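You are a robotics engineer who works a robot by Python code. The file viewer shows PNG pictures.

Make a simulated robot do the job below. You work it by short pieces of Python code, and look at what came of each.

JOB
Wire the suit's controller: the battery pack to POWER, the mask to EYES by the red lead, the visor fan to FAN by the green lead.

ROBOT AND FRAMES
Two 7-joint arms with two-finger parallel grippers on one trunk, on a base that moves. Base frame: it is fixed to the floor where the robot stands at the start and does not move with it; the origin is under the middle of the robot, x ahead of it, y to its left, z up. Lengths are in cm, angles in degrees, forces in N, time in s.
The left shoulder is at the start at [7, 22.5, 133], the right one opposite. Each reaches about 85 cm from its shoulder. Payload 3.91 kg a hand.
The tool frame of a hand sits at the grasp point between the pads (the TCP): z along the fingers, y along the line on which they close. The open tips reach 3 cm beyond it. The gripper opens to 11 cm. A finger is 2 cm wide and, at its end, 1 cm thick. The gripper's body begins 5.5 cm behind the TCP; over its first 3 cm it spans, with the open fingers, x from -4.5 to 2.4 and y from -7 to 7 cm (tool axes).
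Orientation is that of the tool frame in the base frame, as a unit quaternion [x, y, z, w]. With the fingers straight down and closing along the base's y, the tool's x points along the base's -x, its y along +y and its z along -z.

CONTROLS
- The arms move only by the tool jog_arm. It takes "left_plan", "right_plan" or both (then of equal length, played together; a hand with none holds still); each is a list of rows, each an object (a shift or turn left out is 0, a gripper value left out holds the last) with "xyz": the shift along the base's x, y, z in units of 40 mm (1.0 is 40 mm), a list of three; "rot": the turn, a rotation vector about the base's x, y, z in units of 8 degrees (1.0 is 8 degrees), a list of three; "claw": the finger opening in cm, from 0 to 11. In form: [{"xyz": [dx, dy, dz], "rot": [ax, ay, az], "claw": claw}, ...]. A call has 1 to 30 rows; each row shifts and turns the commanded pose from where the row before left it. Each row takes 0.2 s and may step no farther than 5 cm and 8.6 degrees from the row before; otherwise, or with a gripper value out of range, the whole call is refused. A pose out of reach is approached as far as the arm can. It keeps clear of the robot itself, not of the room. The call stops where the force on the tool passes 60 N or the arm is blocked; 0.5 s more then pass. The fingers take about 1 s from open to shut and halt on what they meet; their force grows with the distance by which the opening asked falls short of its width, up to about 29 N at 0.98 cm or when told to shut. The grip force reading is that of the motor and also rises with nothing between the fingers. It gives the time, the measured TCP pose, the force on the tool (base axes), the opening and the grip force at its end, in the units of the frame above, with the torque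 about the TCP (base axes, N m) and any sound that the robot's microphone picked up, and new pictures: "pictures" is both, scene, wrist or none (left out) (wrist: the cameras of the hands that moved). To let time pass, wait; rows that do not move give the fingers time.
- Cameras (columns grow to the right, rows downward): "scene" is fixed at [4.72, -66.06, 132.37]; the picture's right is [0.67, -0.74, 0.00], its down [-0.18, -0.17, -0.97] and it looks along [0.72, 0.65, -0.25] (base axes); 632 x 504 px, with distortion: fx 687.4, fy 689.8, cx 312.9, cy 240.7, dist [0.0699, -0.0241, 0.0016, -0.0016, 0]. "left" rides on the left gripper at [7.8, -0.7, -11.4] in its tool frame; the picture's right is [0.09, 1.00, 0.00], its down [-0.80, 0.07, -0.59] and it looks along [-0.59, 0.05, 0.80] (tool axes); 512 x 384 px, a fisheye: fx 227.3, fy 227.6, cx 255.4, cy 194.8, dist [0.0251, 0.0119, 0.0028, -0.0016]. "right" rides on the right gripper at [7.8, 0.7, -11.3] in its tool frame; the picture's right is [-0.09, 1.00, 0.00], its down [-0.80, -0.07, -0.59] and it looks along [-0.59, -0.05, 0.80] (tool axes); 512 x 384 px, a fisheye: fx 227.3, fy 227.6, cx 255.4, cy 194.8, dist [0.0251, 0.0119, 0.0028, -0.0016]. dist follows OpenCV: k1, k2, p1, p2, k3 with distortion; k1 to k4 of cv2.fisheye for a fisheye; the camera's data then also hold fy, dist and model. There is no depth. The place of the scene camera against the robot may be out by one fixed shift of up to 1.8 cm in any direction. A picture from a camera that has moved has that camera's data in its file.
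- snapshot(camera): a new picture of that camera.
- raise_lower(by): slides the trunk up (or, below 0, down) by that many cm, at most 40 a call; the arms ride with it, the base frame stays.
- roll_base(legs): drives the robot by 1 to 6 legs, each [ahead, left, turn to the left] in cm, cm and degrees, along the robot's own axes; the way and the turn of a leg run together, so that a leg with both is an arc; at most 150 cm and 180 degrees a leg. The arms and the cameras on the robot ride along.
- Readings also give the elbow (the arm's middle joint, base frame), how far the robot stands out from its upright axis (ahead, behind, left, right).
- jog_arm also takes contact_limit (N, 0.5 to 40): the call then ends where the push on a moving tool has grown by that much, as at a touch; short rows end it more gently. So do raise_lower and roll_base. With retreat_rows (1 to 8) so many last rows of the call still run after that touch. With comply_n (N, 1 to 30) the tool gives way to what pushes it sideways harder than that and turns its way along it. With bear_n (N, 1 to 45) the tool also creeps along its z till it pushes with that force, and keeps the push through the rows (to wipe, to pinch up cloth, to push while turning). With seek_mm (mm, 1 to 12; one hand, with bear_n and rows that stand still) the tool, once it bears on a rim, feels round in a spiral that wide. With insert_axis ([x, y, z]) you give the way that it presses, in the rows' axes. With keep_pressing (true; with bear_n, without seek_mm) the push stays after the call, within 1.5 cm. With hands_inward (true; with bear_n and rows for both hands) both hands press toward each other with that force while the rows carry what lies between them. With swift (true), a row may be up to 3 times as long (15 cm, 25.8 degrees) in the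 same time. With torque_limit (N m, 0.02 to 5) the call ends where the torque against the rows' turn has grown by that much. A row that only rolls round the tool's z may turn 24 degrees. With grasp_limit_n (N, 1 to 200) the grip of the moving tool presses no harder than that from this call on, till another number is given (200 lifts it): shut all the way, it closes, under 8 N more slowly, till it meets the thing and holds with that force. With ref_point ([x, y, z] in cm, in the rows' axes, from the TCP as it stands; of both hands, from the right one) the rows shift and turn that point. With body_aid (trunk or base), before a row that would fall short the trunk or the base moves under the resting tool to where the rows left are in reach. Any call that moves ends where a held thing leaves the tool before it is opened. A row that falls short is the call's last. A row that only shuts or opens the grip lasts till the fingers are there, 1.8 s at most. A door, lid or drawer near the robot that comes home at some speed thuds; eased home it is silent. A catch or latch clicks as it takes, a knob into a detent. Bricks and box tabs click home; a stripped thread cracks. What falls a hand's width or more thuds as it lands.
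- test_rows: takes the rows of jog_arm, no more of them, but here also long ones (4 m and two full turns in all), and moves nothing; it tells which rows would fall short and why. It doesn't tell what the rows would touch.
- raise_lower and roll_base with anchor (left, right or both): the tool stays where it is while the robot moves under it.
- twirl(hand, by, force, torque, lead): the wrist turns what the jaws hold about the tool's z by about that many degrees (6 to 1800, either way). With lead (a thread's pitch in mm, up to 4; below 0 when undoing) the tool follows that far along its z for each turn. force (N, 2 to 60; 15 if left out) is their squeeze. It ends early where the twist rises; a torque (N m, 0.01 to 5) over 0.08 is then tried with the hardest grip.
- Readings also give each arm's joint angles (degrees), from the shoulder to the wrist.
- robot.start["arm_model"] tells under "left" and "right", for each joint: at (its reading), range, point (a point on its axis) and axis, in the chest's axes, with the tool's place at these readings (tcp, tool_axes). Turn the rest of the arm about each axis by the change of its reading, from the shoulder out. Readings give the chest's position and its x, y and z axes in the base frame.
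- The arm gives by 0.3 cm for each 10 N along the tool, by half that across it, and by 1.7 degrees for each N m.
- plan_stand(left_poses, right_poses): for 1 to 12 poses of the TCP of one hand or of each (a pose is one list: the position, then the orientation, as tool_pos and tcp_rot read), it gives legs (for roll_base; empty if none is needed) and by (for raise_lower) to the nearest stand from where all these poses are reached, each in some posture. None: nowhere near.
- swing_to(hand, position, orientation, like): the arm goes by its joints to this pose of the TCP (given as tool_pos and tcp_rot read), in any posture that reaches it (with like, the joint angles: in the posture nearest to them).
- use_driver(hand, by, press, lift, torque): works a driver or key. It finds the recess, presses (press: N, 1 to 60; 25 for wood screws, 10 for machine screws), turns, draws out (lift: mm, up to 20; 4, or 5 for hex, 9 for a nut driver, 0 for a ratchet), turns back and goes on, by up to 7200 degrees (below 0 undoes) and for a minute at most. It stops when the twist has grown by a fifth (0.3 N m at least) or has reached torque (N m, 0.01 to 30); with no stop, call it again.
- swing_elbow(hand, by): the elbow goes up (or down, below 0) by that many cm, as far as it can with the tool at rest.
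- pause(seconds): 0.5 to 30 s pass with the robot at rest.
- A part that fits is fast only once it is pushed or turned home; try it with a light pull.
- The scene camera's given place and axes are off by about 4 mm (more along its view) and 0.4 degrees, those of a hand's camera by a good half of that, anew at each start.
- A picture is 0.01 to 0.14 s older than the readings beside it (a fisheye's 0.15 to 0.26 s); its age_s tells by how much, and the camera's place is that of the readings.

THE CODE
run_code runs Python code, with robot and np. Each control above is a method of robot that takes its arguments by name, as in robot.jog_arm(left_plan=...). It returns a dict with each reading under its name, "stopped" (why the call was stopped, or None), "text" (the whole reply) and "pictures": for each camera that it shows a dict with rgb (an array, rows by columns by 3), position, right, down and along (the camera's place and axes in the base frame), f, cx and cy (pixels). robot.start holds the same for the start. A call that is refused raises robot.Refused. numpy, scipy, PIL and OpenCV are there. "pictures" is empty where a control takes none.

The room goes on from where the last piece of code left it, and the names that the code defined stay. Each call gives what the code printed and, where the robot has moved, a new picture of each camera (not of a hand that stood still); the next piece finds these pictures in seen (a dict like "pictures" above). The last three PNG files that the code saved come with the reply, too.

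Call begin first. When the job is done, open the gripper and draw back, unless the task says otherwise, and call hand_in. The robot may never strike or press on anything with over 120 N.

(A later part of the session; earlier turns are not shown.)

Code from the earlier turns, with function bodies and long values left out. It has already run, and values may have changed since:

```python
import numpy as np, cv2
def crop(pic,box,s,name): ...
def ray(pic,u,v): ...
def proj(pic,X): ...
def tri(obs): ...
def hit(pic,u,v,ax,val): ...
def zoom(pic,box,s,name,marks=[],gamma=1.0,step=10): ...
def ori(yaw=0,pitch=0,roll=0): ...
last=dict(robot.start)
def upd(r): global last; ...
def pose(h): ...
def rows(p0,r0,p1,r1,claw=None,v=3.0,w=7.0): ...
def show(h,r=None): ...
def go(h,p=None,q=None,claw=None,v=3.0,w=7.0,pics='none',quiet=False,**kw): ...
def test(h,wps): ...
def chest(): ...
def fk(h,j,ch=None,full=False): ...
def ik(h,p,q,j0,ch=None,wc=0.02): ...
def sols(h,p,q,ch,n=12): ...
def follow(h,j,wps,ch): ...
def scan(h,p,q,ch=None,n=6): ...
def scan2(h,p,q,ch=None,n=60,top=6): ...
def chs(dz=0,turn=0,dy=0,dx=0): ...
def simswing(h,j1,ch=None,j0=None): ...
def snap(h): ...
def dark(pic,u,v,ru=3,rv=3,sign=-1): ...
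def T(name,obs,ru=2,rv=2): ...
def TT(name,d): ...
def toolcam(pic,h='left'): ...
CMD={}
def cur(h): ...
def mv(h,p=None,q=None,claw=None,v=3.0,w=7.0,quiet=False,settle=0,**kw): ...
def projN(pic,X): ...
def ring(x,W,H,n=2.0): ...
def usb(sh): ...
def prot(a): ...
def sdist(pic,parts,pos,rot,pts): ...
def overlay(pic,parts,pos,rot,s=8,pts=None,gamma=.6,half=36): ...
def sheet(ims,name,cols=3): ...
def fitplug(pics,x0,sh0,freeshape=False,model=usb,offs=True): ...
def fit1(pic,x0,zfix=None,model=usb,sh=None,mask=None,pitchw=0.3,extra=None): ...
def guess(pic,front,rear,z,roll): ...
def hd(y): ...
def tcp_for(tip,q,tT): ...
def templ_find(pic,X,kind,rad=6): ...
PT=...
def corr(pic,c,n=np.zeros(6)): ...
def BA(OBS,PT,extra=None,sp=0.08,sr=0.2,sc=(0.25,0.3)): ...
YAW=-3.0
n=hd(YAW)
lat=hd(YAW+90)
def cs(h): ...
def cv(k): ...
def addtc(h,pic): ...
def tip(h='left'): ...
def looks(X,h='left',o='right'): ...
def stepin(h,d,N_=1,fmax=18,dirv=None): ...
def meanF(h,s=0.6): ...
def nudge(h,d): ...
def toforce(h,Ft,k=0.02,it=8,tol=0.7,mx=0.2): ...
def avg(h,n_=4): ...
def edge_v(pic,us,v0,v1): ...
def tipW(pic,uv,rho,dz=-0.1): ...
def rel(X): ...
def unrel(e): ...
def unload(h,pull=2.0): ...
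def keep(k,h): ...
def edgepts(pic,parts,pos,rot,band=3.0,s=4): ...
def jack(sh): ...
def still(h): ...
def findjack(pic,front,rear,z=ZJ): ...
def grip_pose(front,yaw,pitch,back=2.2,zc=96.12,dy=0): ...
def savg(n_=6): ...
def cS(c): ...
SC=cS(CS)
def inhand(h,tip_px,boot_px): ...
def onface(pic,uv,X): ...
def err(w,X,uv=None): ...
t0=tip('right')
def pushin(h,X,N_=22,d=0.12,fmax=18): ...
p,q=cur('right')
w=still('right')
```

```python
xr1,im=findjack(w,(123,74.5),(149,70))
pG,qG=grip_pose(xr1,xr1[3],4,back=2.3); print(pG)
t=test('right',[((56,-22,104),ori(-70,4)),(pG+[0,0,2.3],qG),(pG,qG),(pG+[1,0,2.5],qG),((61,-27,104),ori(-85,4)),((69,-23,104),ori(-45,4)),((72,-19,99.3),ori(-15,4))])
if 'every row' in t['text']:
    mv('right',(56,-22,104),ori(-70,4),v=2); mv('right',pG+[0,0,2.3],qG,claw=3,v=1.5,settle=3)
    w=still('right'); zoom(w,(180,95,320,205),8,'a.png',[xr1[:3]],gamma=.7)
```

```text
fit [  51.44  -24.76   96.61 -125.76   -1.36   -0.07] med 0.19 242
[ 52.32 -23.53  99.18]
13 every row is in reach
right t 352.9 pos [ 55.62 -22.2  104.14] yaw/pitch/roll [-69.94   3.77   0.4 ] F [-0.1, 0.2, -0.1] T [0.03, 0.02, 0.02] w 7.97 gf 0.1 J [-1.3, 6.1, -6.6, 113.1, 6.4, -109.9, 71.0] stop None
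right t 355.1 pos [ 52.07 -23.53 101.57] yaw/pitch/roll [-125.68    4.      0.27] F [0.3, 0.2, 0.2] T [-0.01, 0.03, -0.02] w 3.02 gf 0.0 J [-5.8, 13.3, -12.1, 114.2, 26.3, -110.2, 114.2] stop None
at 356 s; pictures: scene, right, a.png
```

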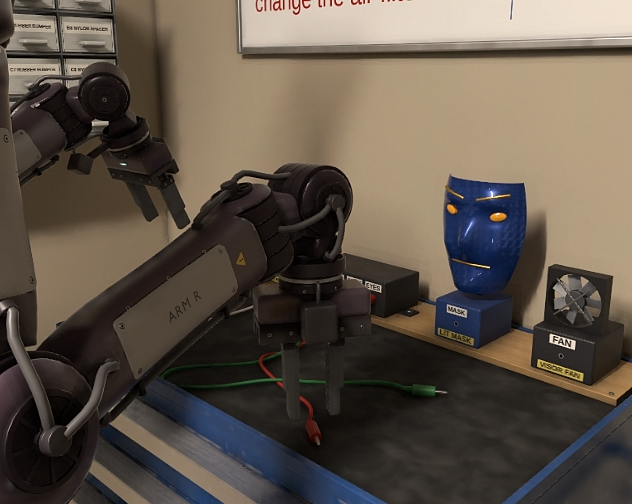

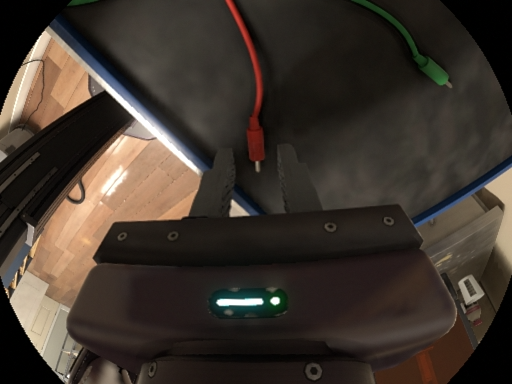

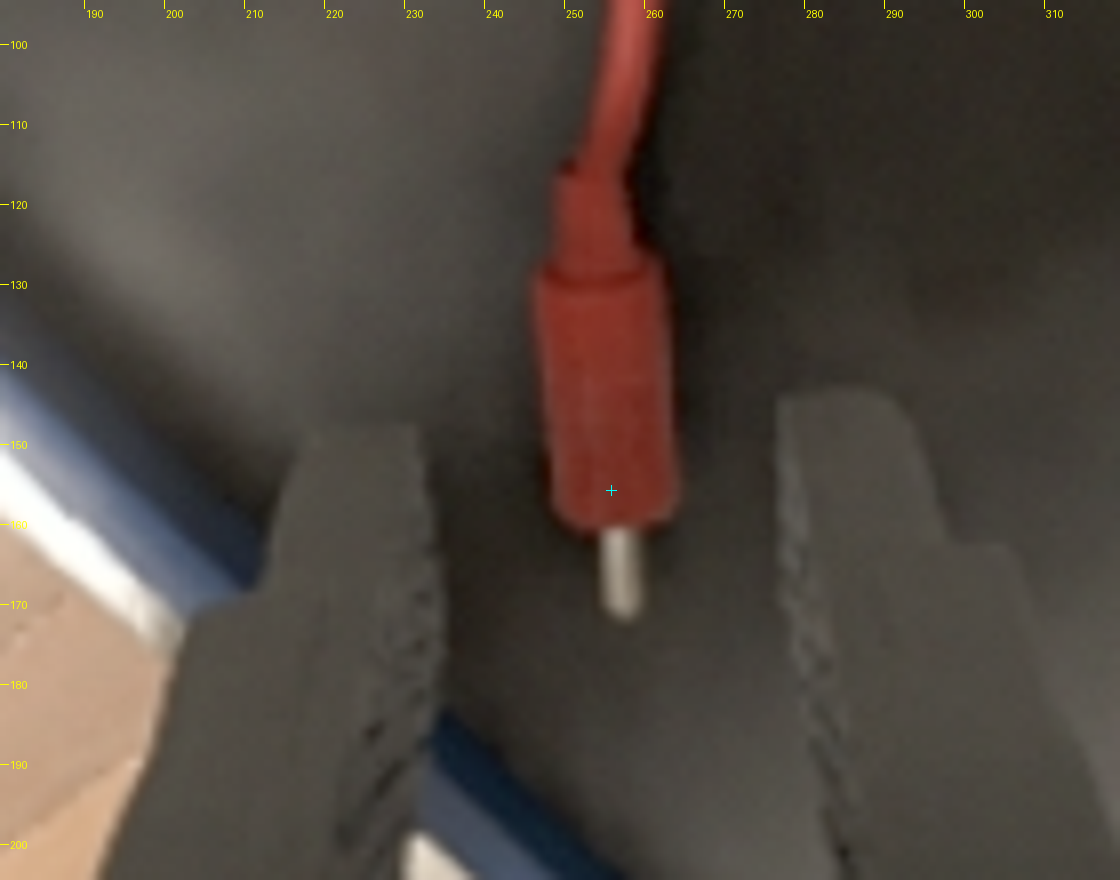

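```python
xr1,im=findjack(w,(256.3,156.5),(254.5,127.5))
pG,qG=grip_pose(xr1,xr1[3],4,back=2.3); print(pG)
mv('right',pG+[0,0,2.0],qG,claw=2.4,settle=2)
r=mv('right',pG,qG,v=0.25,contact_limit=2.5,settle=2)
if not r['stopped']:
    mv('right',claw=0,settle=3,grasp_limit_n=7); mv('right',claw=0,settle=3,grasp_limit_n=200)
    p,q=cur('right'); mv('right',p+[0.7,0,2.5],q,v=1)
    mv('right',(60,-25.5,103),ori(-85,4),v=0.8,w=4)
    mv('right',(68,-23,103),ori(-45,4),v=0.8,w=4)
```

```text
fit [  51.4   -24.87   96.6  -126.67   -0.22    0.09] med 0.14 283
[ 52.3  -23.66  99.18]
right t 356.5 pos [ 52.18 -23.78 101.31] yaw/pitch/roll [-126.45    4.05    0.14] F [-0.3, -0.7, 1.0] T [0.04, -0.02, -0.03] w 2.4 gf 0.0 J [-6.0, 13.1, -11.8, 113.6, 26.6, -109.7, 114.2] stop None
right t 358.7 pos [ 52.11 -23.7   99.4 ] yaw/pitch/roll [-126.45    4.05    0.14] F [-0.8, 0.2, 0.5] T [-0.01, 0.0, 0.0] w 2.4 gf 0.1 J [-6.8, 11.9, -11.6, 111.1, 27.0, -106.4, 113.2] stop None
right t 360.9 pos [ 52.28 -23.93  99.31] yaw/pitch/roll [-126.36    4.1    -0.02] F [0.5, 0.1, 1.9] T [-0.01, -0.01, 0.04] w 1.11 gf 8.7 J [-6.6, 11.8, -11.4, 110.9, 26.9, -106.6, 113.0] stop None
right t 361.8 pos [ 52.3 -23.9  99.3] yaw/pitch/roll [-126.36    4.2    -0.07] F [-0.4, -1.0, 3.2] T [-0.05, -0.01, 0.0] w 1.06 gf 29.1 J [-6.4, 11.9, -11.6, 110.7, 26.9, -106.8, 113.2] stop None
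right t 362.8 pos [ 52.87 -23.76 101.86] yaw/pitch/roll [-126.36    4.15   -0.17] F [0.0, -0.2, 0.1] T [0.0, 0.0, 0.0] w 1.06 gf 29.1 J [-4.1, 13.1, -11.9, 112.8, 26.5, -111.1, 114.1] stop None
right t 365.5 pos [ 59.89 -25.58 103.26] yaw/pitch/roll [-84.73   3.81  -0.09] F [0.1, -1.0, -0.1] T [0.02, -0.03, 0.01] w 1.06 gf 28.5 J [6.1, 7.0, -3.8, 103.0, 11.0, -108.7, 77.7] stop None
right t 368.3 pos [ 67.96 -22.97 103.21] yaw/pitch/roll [-45.08   3.9   -0.12] F [-0.4, -0.8, -0.4] T [0.03, -0.01, -0.02] w 1.06 gf 29.1 J [19.5, 1.6, -1.0, 86.4, -4.3, -103.0, 49.7] stop None
at 368 s; pictures: scene, right
```

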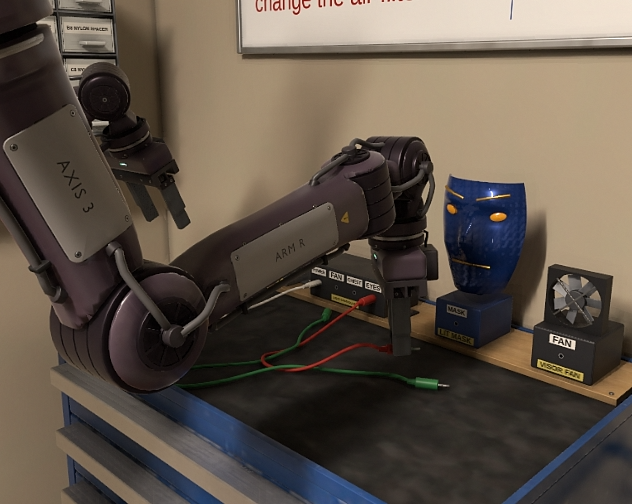

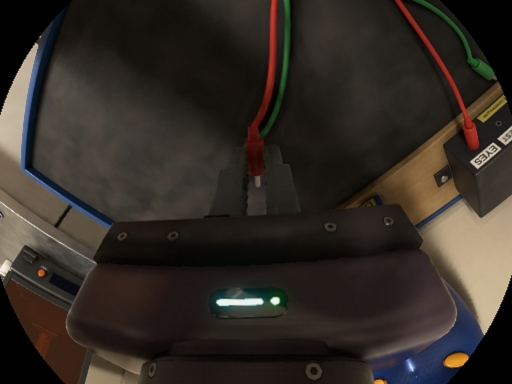

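```python
mv('right',(72.5,-18,101.8),ori(-25,4),v=0.8,w=4)
r=mv('right',(72.5,-18,99.25),ori(-25,4),v=0.25,contact_limit=2.5)
mv('right',claw=2.6,settle=4)
p,q=cur('right'); mv('right',p+[0,0,2.5],q,v=1)
mv('right',(71.5,-17.5,101.8),ori(-25,32),claw=4,settle=2)
w=still('right'); zoom(w,(150,60,350,205),6,'a.png',gamma=.7)
```

```text
right t 374.9 pos [ 72.37 -18.09 101.95] yaw/pitch/roll [-24.85   4.25  -0.12] F [0.8, -0.3, -0.6] T [0.0, 0.01, -0.02] w 1.06 gf 28.6 J [27.7, -1.2, -4.0, 73.0, -10.9, -97.0, 40.0] stop None
right t 377.8 pos [ 72.58 -18.01  99.43] yaw/pitch/roll [-24.96   4.03  -0.16] F [-0.1, 0.4, -1.1] T [-0.02, 0.0, -0.02] w 1.06 gf 28.5 J [27.7, -0.8, -4.9, 69.2, -10.3, -93.0, 40.2] stop None
right t 379.4 pos [ 72.56 -17.99  99.43] yaw/pitch/roll [-24.96   4.03  -0.16] F [0.6, -0.3, 0.4] T [0.01, 0.01, -0.04] w 2.58 gf 0.0 J [27.7, -0.8, -4.9, 69.2, -10.3, -93.1, 40.2] stop None
right t 380.4 pos [ 72.53 -18.03 101.87] yaw/pitch/roll [-24.96   4.03  -0.16] F [0.6, 0.0, 0.0] T [0.01, -0.01, 0.0] w 2.58 gf 0.0 J [27.9, -1.3, -4.2, 72.7, -10.4, -97.0, 39.8] stop None
right t 381.9 pos [ 71.44 -17.51 101.95] yaw/pitch/roll [-25.18  31.84   0.22] F [-0.1, -0.5, -0.4] T [-0.01, -0.02, 0.0] w 3.97 gf 0.1 J [19.4, 19.3, -33.0, 90.9, 1.4, -79.1, 56.4] stop None
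at 382 s; pictures: scene, right, a.png
```

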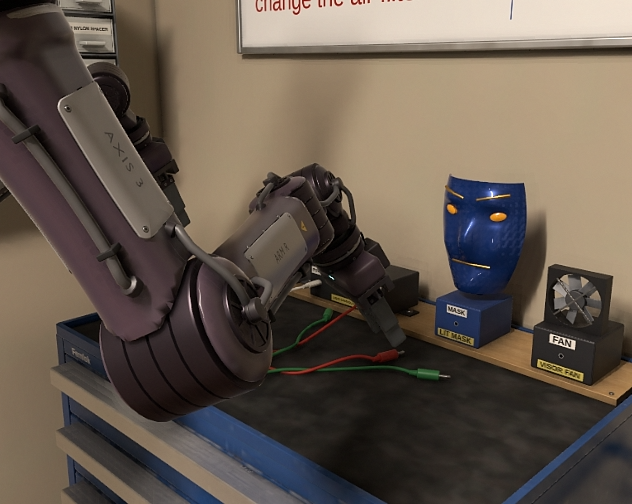

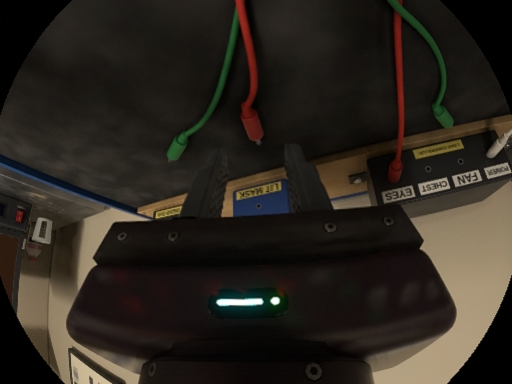

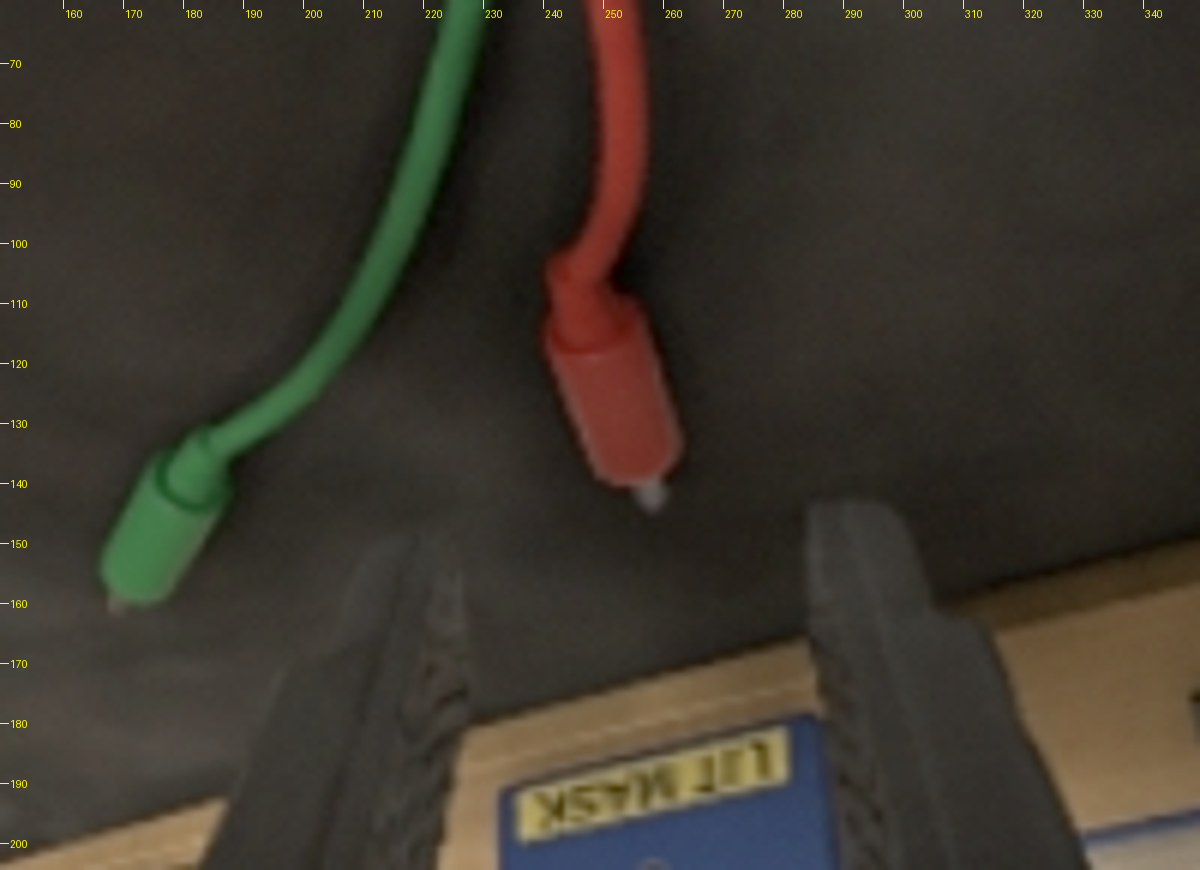

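```python
xr1,im=findjack(w,(255,133.5),(247.5,113)); im.save('b.png')
pG,qG=grip_pose(xr1,xr1[3],30,back=2.15); print(pG)
mv('right',pG+[0,0,2.0],qG,claw=2.6,v=1,settle=3)
r=mv('right',pG,qG,v=0.25,contact_limit=2.5,settle=2)
w=still('right'); zoom(w,(200,115,310,205),8,'a.png',gamma=.7)
xr1b,im=findjack(w,proj(w,xr1[:3]),proj(w,xr1[:3]-2.5*hd(xr1[3]))); im.save('c.png')
p,q=pose('right'); print('front in tool',q.inv().apply(xr1b[:3]-p),'corner behind front',(xr1b[:3]-p-q.apply([1,0,3]))@hd(xr1b[3]))
sc=savg(3); zoom(sc,(350,320,430,375),14,'b.png',gamma=.6,step=5)
```

```text
fit [ 73.72 -18.48  96.6  -17.85  -0.62   0.04] med 0.15 233
[ 71.07 -17.63  99.22]
right t 383.4 pos [ 70.95 -17.75 101.32] yaw/pitch/roll [-17.75  30.15   0.02] F [1.3, 0.5, 1.2] T [0.0, -0.04, 0.06] w 2.57 gf 0.0 J [16.1, 17.8, -26.1, 92.0, -9.3, -76.4, 54.0] stop None
right t 385.6 pos [ 71.15 -17.83  99.36] yaw/pitch/roll [-17.75  30.15   0.02] F [-0.7, 0.3, 0.3] T [0.0, 0.0, 0.0] w 2.57 gf 0.0 J [16.3, 18.4, -28.0, 89.2, -7.8, -73.5, 54.4] stop None
fit [ 73.7  -18.75  96.62 -17.68  -0.35   0.  ] med 0.13 221
front in tool [-0.97 -0.1   3.75] corner behind front 2.0765499531433416
at 386 s; pictures: scene, right, a.png, c.png, b.png
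```

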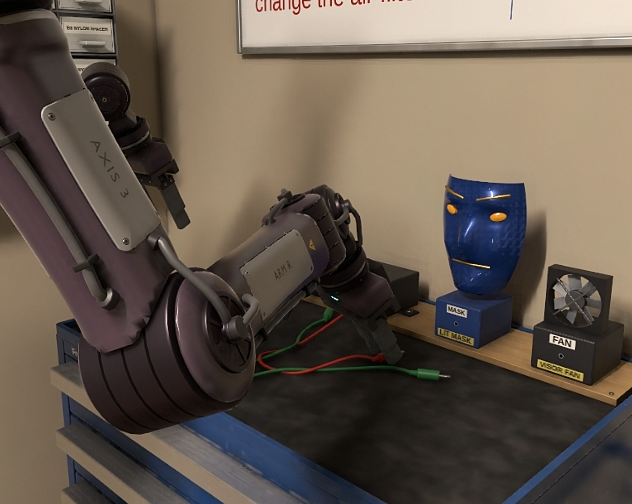

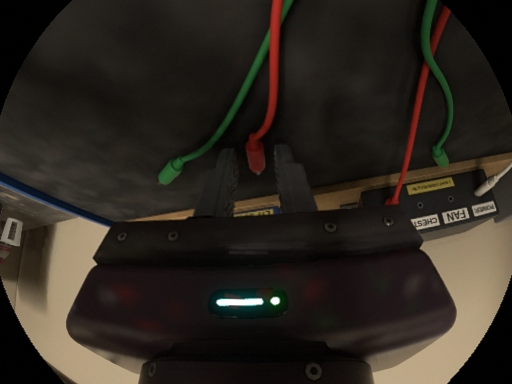

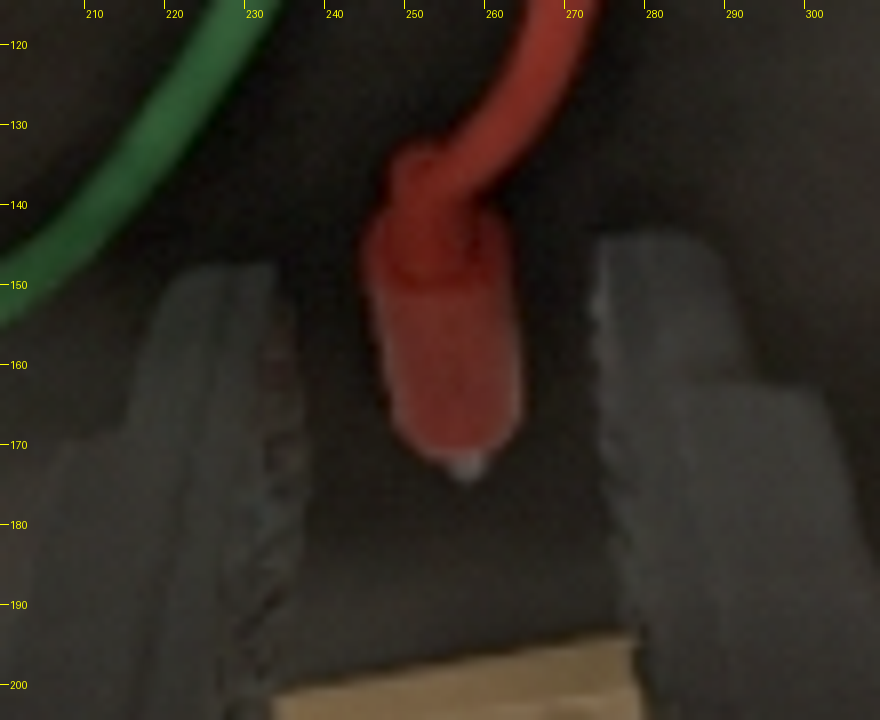

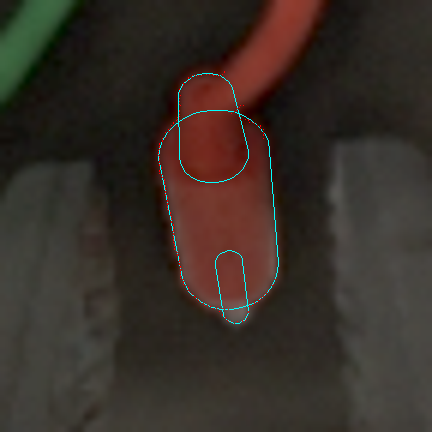

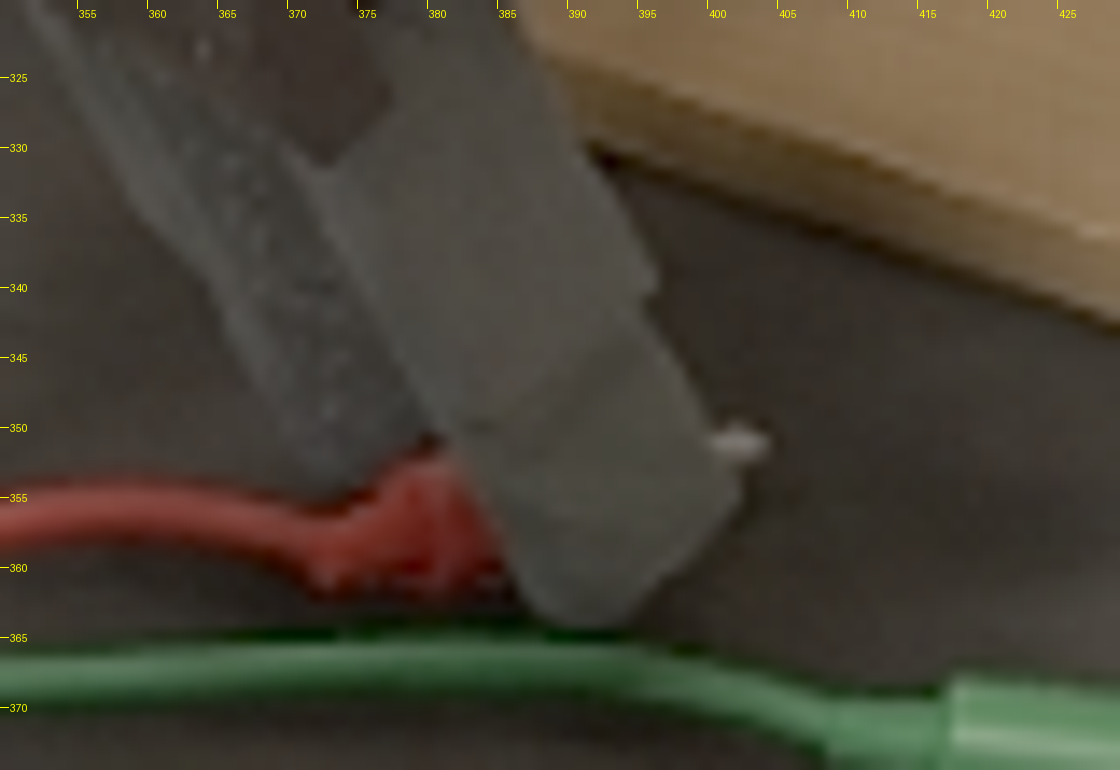

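```python
p,q=cur('right'); r=mv('right',p-0.08*hd(-18)+[0,0,-0.6],q,v=0.08,contact_limit=2)
nudge('right',[0,0,0.06]); CMD['right']=None; show('right')
mv('right',claw=0,settle=3,grasp_limit_n=7); mv('right',claw=0,settle=3,grasp_limit_n=200)
w1=still('right')
p,q=cur('right'); mv('right',p+[0,0,3],q,v=1)
mv('right',(72,-20,103),ori(-45,30),v=1,w=4,settle=2)
w=still('right'); sc=savg(); p,q=pose('right'); u,v=proj(SC,p+q.apply([0,0,3])).astype(int); zoom(sc,(u-28,v-18,u+28,v+18),20,'b.png',gamma=.6,step=5)
zoom(w,(200,115,310,205),8,'a.png',gamma=.6)
```

```text
right t 388.0 pos [ 70.87 -17.86  99.12] yaw/pitch/roll [-17.75  30.15   0.02] F [-1.0, 1.2, -0.1] T [-0.01, 0.02, -0.01] w 2.57 gf 0.2 J [16.2, 18.5, -28.4, 88.9, -7.5, -73.1, 54.5] stop stopped in row 7 (right hand): the force on the tool changed by as much as was asked; the commanded pose now lies on the row's line, as far along as the tool got
   >> stopped in row 7 (right hand): the force on the tool changed by as much as was asked; the commanded pose now lies on the row's line, as far along as the tool got
right t 388.8 pos [ 71.   -17.68  99.26] yaw/pitch/roll [-17.75  30.15   0.02] F [-0.4, 0.2, -0.4] T [0.03, 0.01, 0.0] w 2.57 gf 0.1 J [16.3, 18.4, -28.3, 88.9, -7.6, -73.2, 54.5] stop None
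right t 391.0 pos [ 70.98 -17.67  99.23] yaw/pitch/roll [-17.83  29.66   0.08] F [0.6, -0.4, 0.1] T [0.0, 0.02, -0.02] w 1.09 gf 11.6 J [16.3, 18.1, -28.0, 88.8, -7.8, -73.5, 54.3] stop None
right t 391.9 pos [ 70.99 -17.62  99.12] yaw/pitch/roll [-17.7   30.08  -0.25] F [-0.1, 0.8, 0.0] T [-0.03, 0.0, 0.03] w 1.04 gf 29.0 J [16.4, 18.6, -28.7, 88.9, -7.3, -73.4, 54.5] stop None
right t 393.4 pos [ 71.06 -17.65 102.24] yaw/pitch/roll [-17.67  30.06  -0.14] F [0.6, -0.3, -0.1] T [-0.02, 0.0, 0.01] w 1.04 gf 28.7 J [16.5, 17.4, -25.8, 92.7, -9.0, -77.9, 53.2] stop None
right t 395.4 pos [ 71.95 -19.87 102.91] yaw/pitch/roll [-44.73  29.67   0.06] F [-0.1, -0.3, 0.1] T [-0.03, -0.01, -0.02] w 1.04 gf 28.8 J [25.3, 18.4, -35.3, 85.8, 6.4, -89.2, 68.8] stop None
at 398 s; pictures: scene, right, b.png, a.png
```

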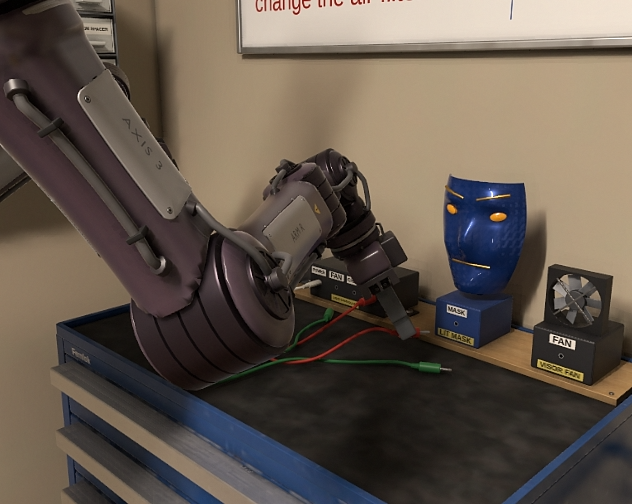

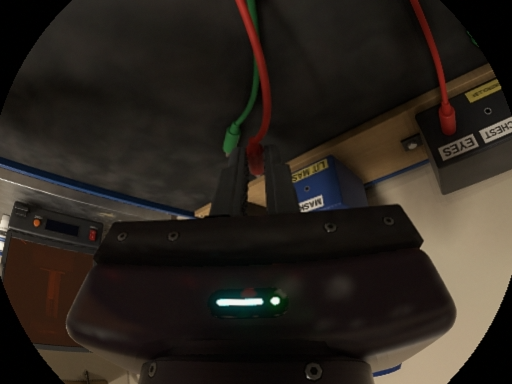

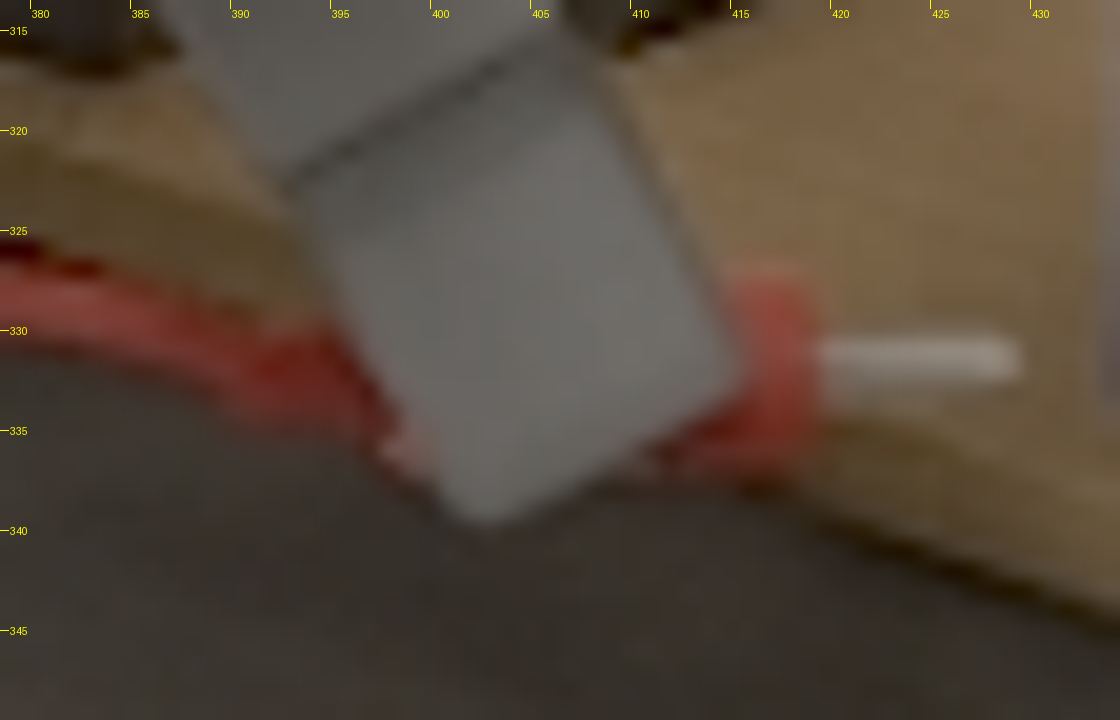

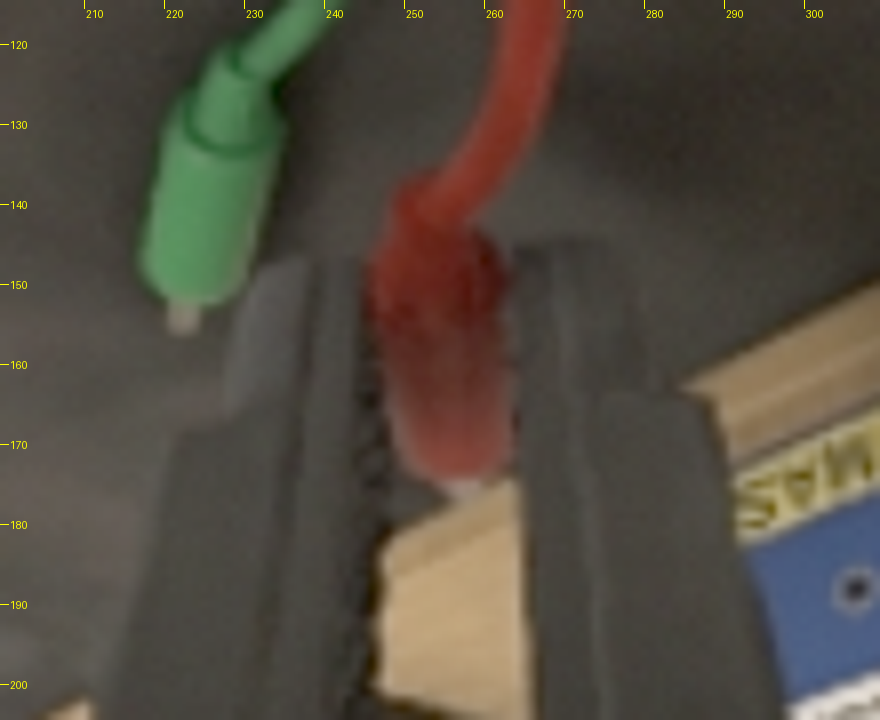

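```python
tT,need=inhand('right',(429.5,331.6),(389.7,332.4))
tipT=np.array([tT[0],0.05,tT[2]]); qI=ori(YAW,need)
mv('right',tcp_for(PT['MASK']-3.5*n,qI,tipT),qI,v=1,w=4)
r=mv('right',tcp_for(PT['MASK']-1.0*n,qI,tipT),qI,v=0.3,contact_limit=3,settle=2)
upd(robot.pause(seconds=.5)); w=avg('right'); zoom(w,(225,155,290,210),14,'a.png',[PT['MASK']],gamma=.55,step=5)
sc=savg(2); zoom(sc,(380,200,540,360),6,'b.png',gamma=.6)
print(tip('right'))
```

```text
tip [-2.47  0.    4.27] boot [1.93 0.   1.79] len 5.052116999323189 hand pitch for level 29.515055379236095
right t 402.0 pos [ 73.59 -22.65 102.2 ] yaw/pitch/roll [-3.14 29.07  0.22] F [-0.6, 0.8, 0.2] T [0.0, 0.0, 0.03] w 1.04 gf 28.7 J [15.4, 11.6, -5.8, 88.0, -26.5, -71.1, 36.6] stop None
right t 404.5 pos [ 76.19 -22.6  102.19] yaw/pitch/roll [-3.28 29.07  0.14] F [-0.1, 0.1, 0.1] T [0.0, -0.03, 0.01] w 1.04 gf 28.8 J [20.4, 11.5, -7.3, 81.5, -25.1, -69.5, 35.7] stop None
[ 80.41 -22.8   99.64]
at 405 s; pictures: scene, right, a.png, b.png
```

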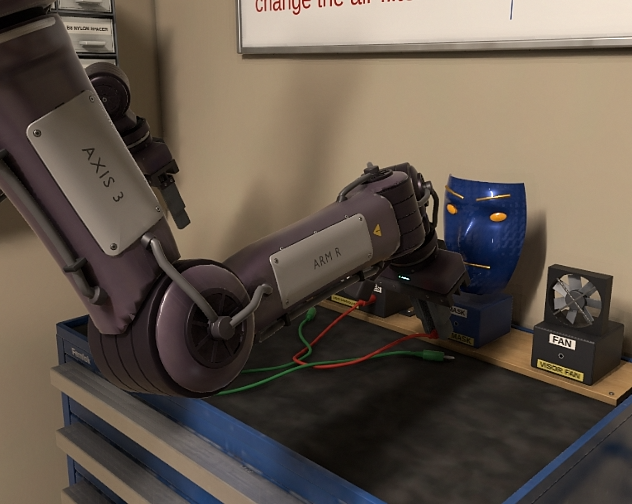

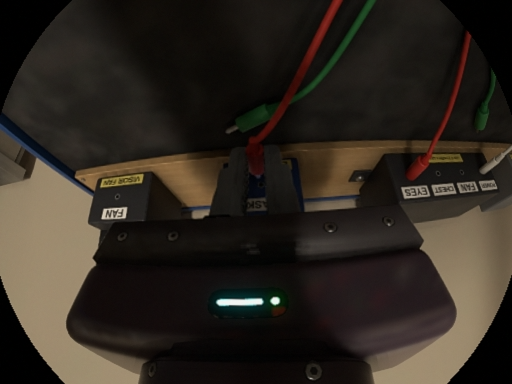

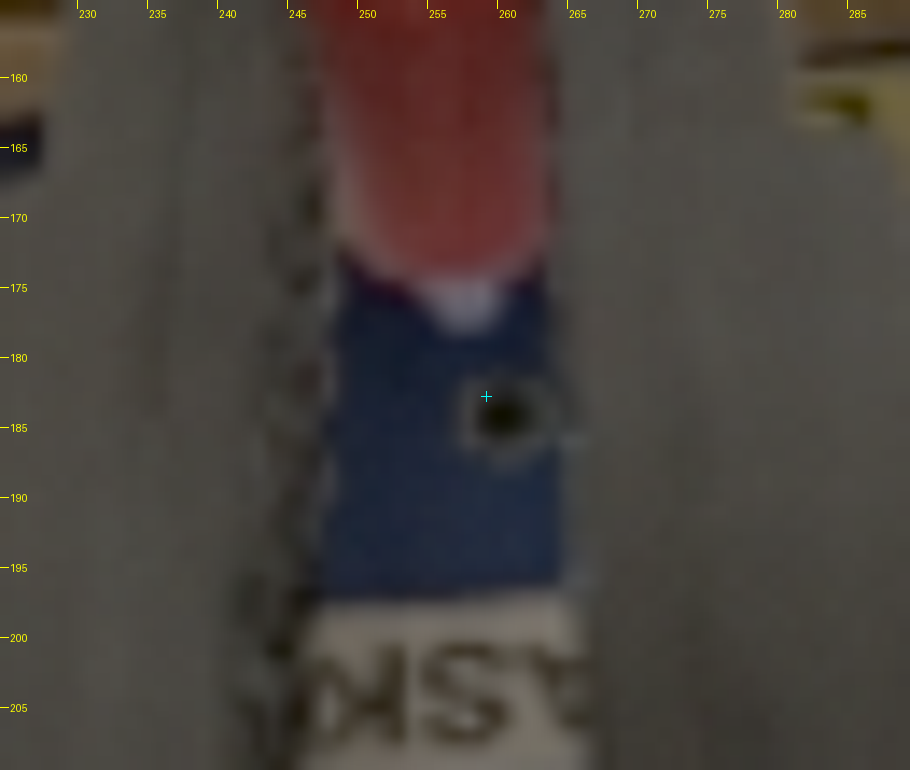

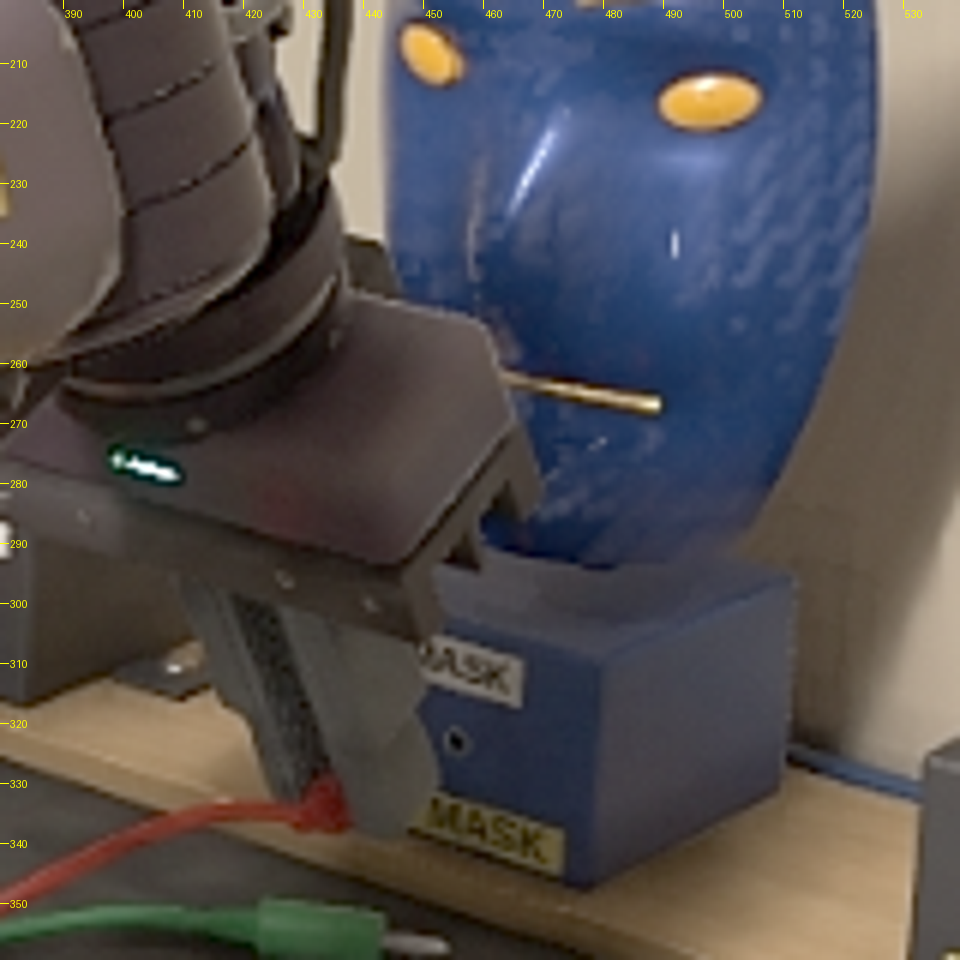

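```python
CAMT=np.array([7.4,0.75,-11.2])
RHO=np.linalg.norm(tipT-CAMT); TIPPX=(257.6,176.6)
e=err(w,PT['MASK'],(260.5,184.2))
p,q=cur('right'); mv('right',p+unrel(e-[0.45,0,0.03]),q,v=0.3,settle=3)
w=avg('right'); zoom(w,(225,155,290,210),14,'a.png',gamma=.55,step=5); print(rel(tip('right')-PT['MASK']))
```

```text
socket [ 81.35 -22.79  99.88] err [1.09 0.16 0.15]
right t 406.5 pos [ 76.78 -22.54 102.15] yaw/pitch/roll [-3.28 29.07  0.14] F [0.5, -0.3, -0.6] T [0.04, -0.01, 0.01] w 1.04 gf 29.0 J [21.5, 11.4, -7.7, 80.1, -24.7, -69.2, 35.5] stop None
[-0.34  0.15 -0.12]
at 407 s; pictures: scene, right, a.png
```

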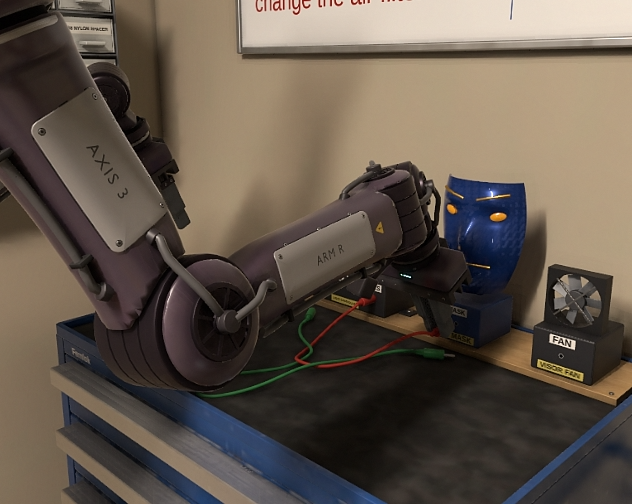

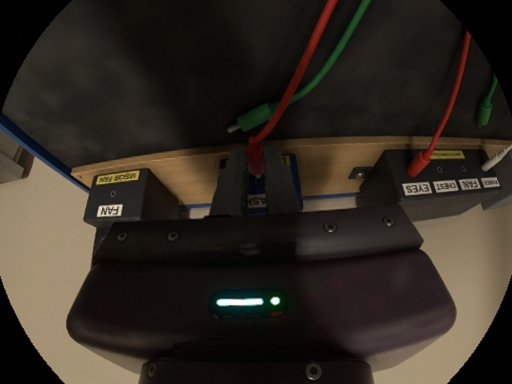

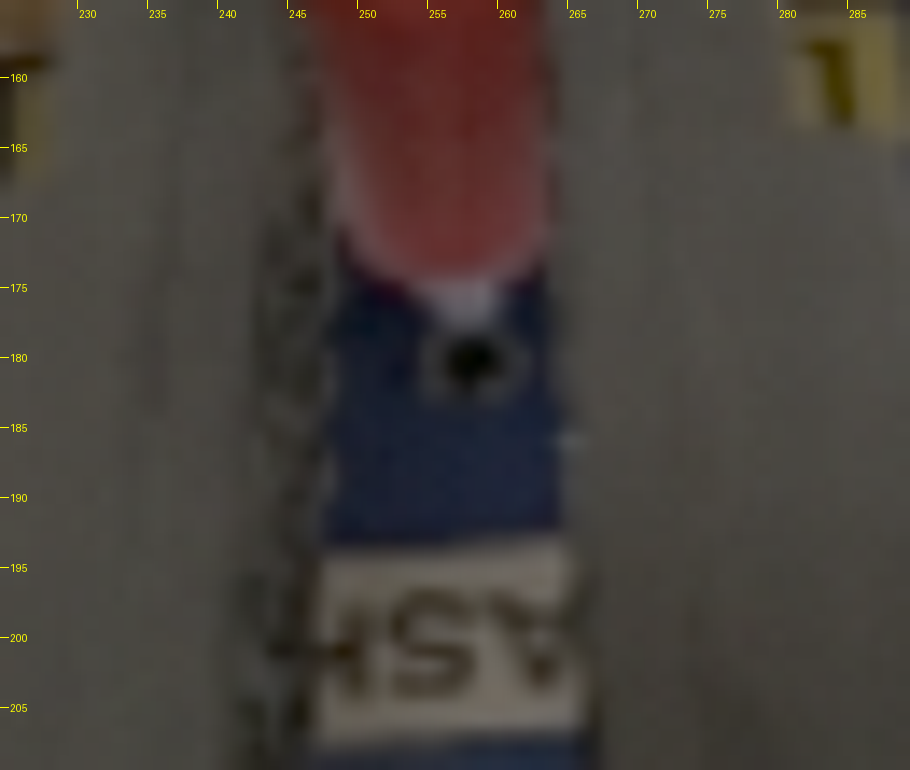

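```python
p,q=cur('right'); mv('right',p+[0,0,0.11],q,settle=1)
p,q=cur('right'); r=mv('right',p+1.1*n,q,v=0.06,contact_limit=2.5); print(rel(tip('right')-PT['MASK']))
w=avg('right'); zoom(w,(225,155,290,210),14,'a.png',gamma=.55,step=5)
```

```text
right t 407.1 pos [ 76.63 -22.4  102.23] yaw/pitch/roll [-3.28 29.07  0.14] F [-1.0, -0.2, 0.4] T [-0.02, 0.03, -0.02] w 1.04 gf 29.3 J [21.5, 11.2, -7.7, 80.4, -24.8, -69.5, 35.6] stop None
right t 410.3 pos [ 77.47 -22.66 102.58] yaw/pitch/roll [-3.28 28.96  0.14] F [-1.3, -0.7, -0.1] T [-0.02, 0.02, -0.02] w 1.04 gf 29.5 J [22.8, 11.1, -7.7, 78.7, -24.7, -69.3, 35.2] stop stopped in row 13 (right hand): the force on the tool changed by as much as was asked; the commanded pose now lies on the row's line, as far along as the tool got
   >> stopped in row 13 (right hand): the force on the tool changed by as much as was asked; the commanded pose now lies on the row's line, as far along as the tool got
[0.35 0.06 0.3 ]
at 410 s; pictures: scene, right, a.png
```

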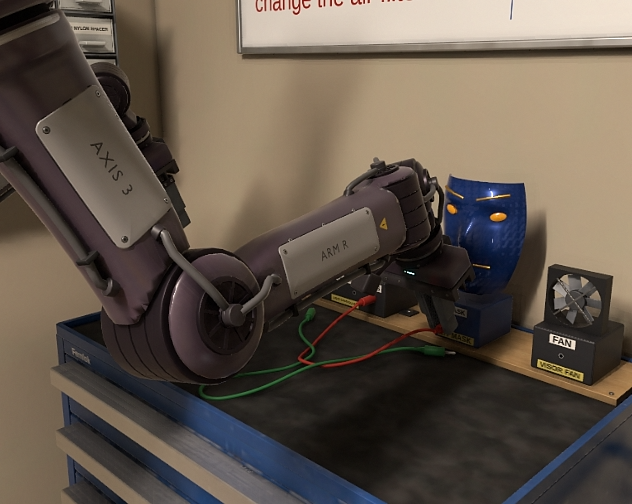

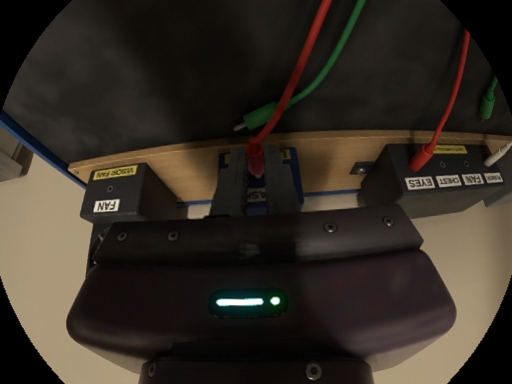

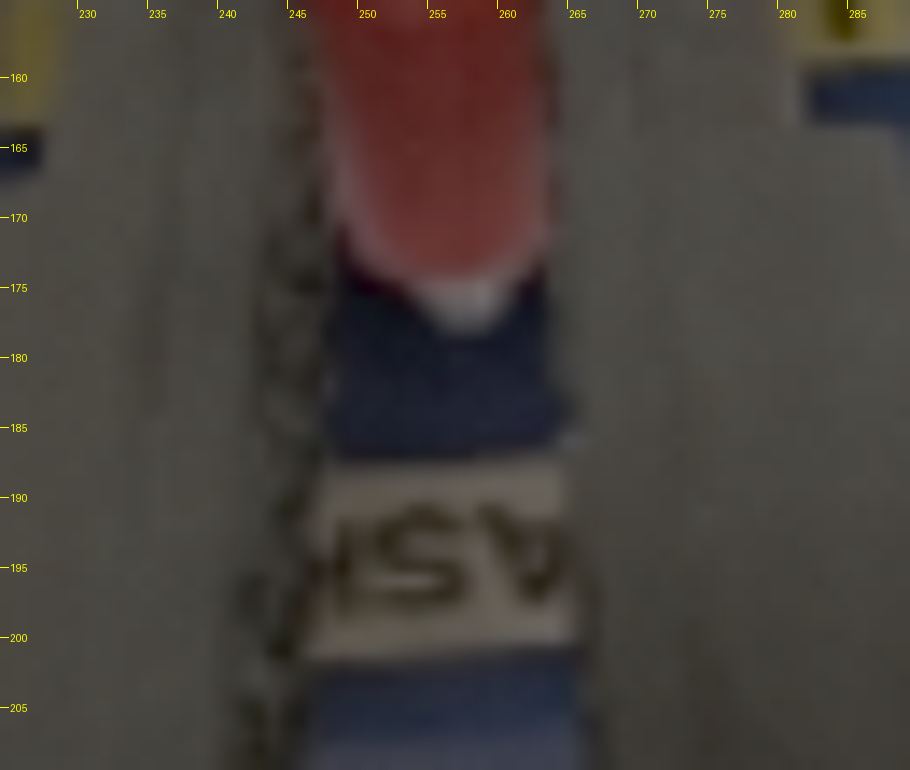

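```python
nudge('right',-0.3*n); nudge('right',[0,0,-0.22]); CMD['right']=None
w=avg('right'); zoom(w,(225,155,290,210),14,'a.png',gamma=.55,step=5)
p,q=cur('right'); r=mv('right',p+0.9*n,q,v=0.06,contact_limit=2.5); print(rel(tip('right')-PT['MASK']))
w=avg('right'); zoom(w,(225,155,290,210),14,'b.png',gamma=.55,step=5)
```

```text
right t 415.1 pos [ 77.79 -22.62 102.23] yaw/pitch/roll [-3.2  28.96 -0.  ] F [-1.5, -1.8, 0.1] T [0.02, 0.02, -0.06] w 1.04 gf 28.7 J [23.6, 11.2, -8.2, 77.5, -24.2, -68.9, 35.0] stop stopped in row 13 (right hand): the force on the tool changed by as much as was asked; the commanded pose now lies on the row's line, as far along as the tool got
   >> stopped in row 13 (right hand): the force on the tool changed by as much as was asked; the commanded pose now lies on the row's line, as far along as the tool got
[ 0.66  0.12 -0.05]
at 415 s; pictures: scene, right, a.png, b.png
```

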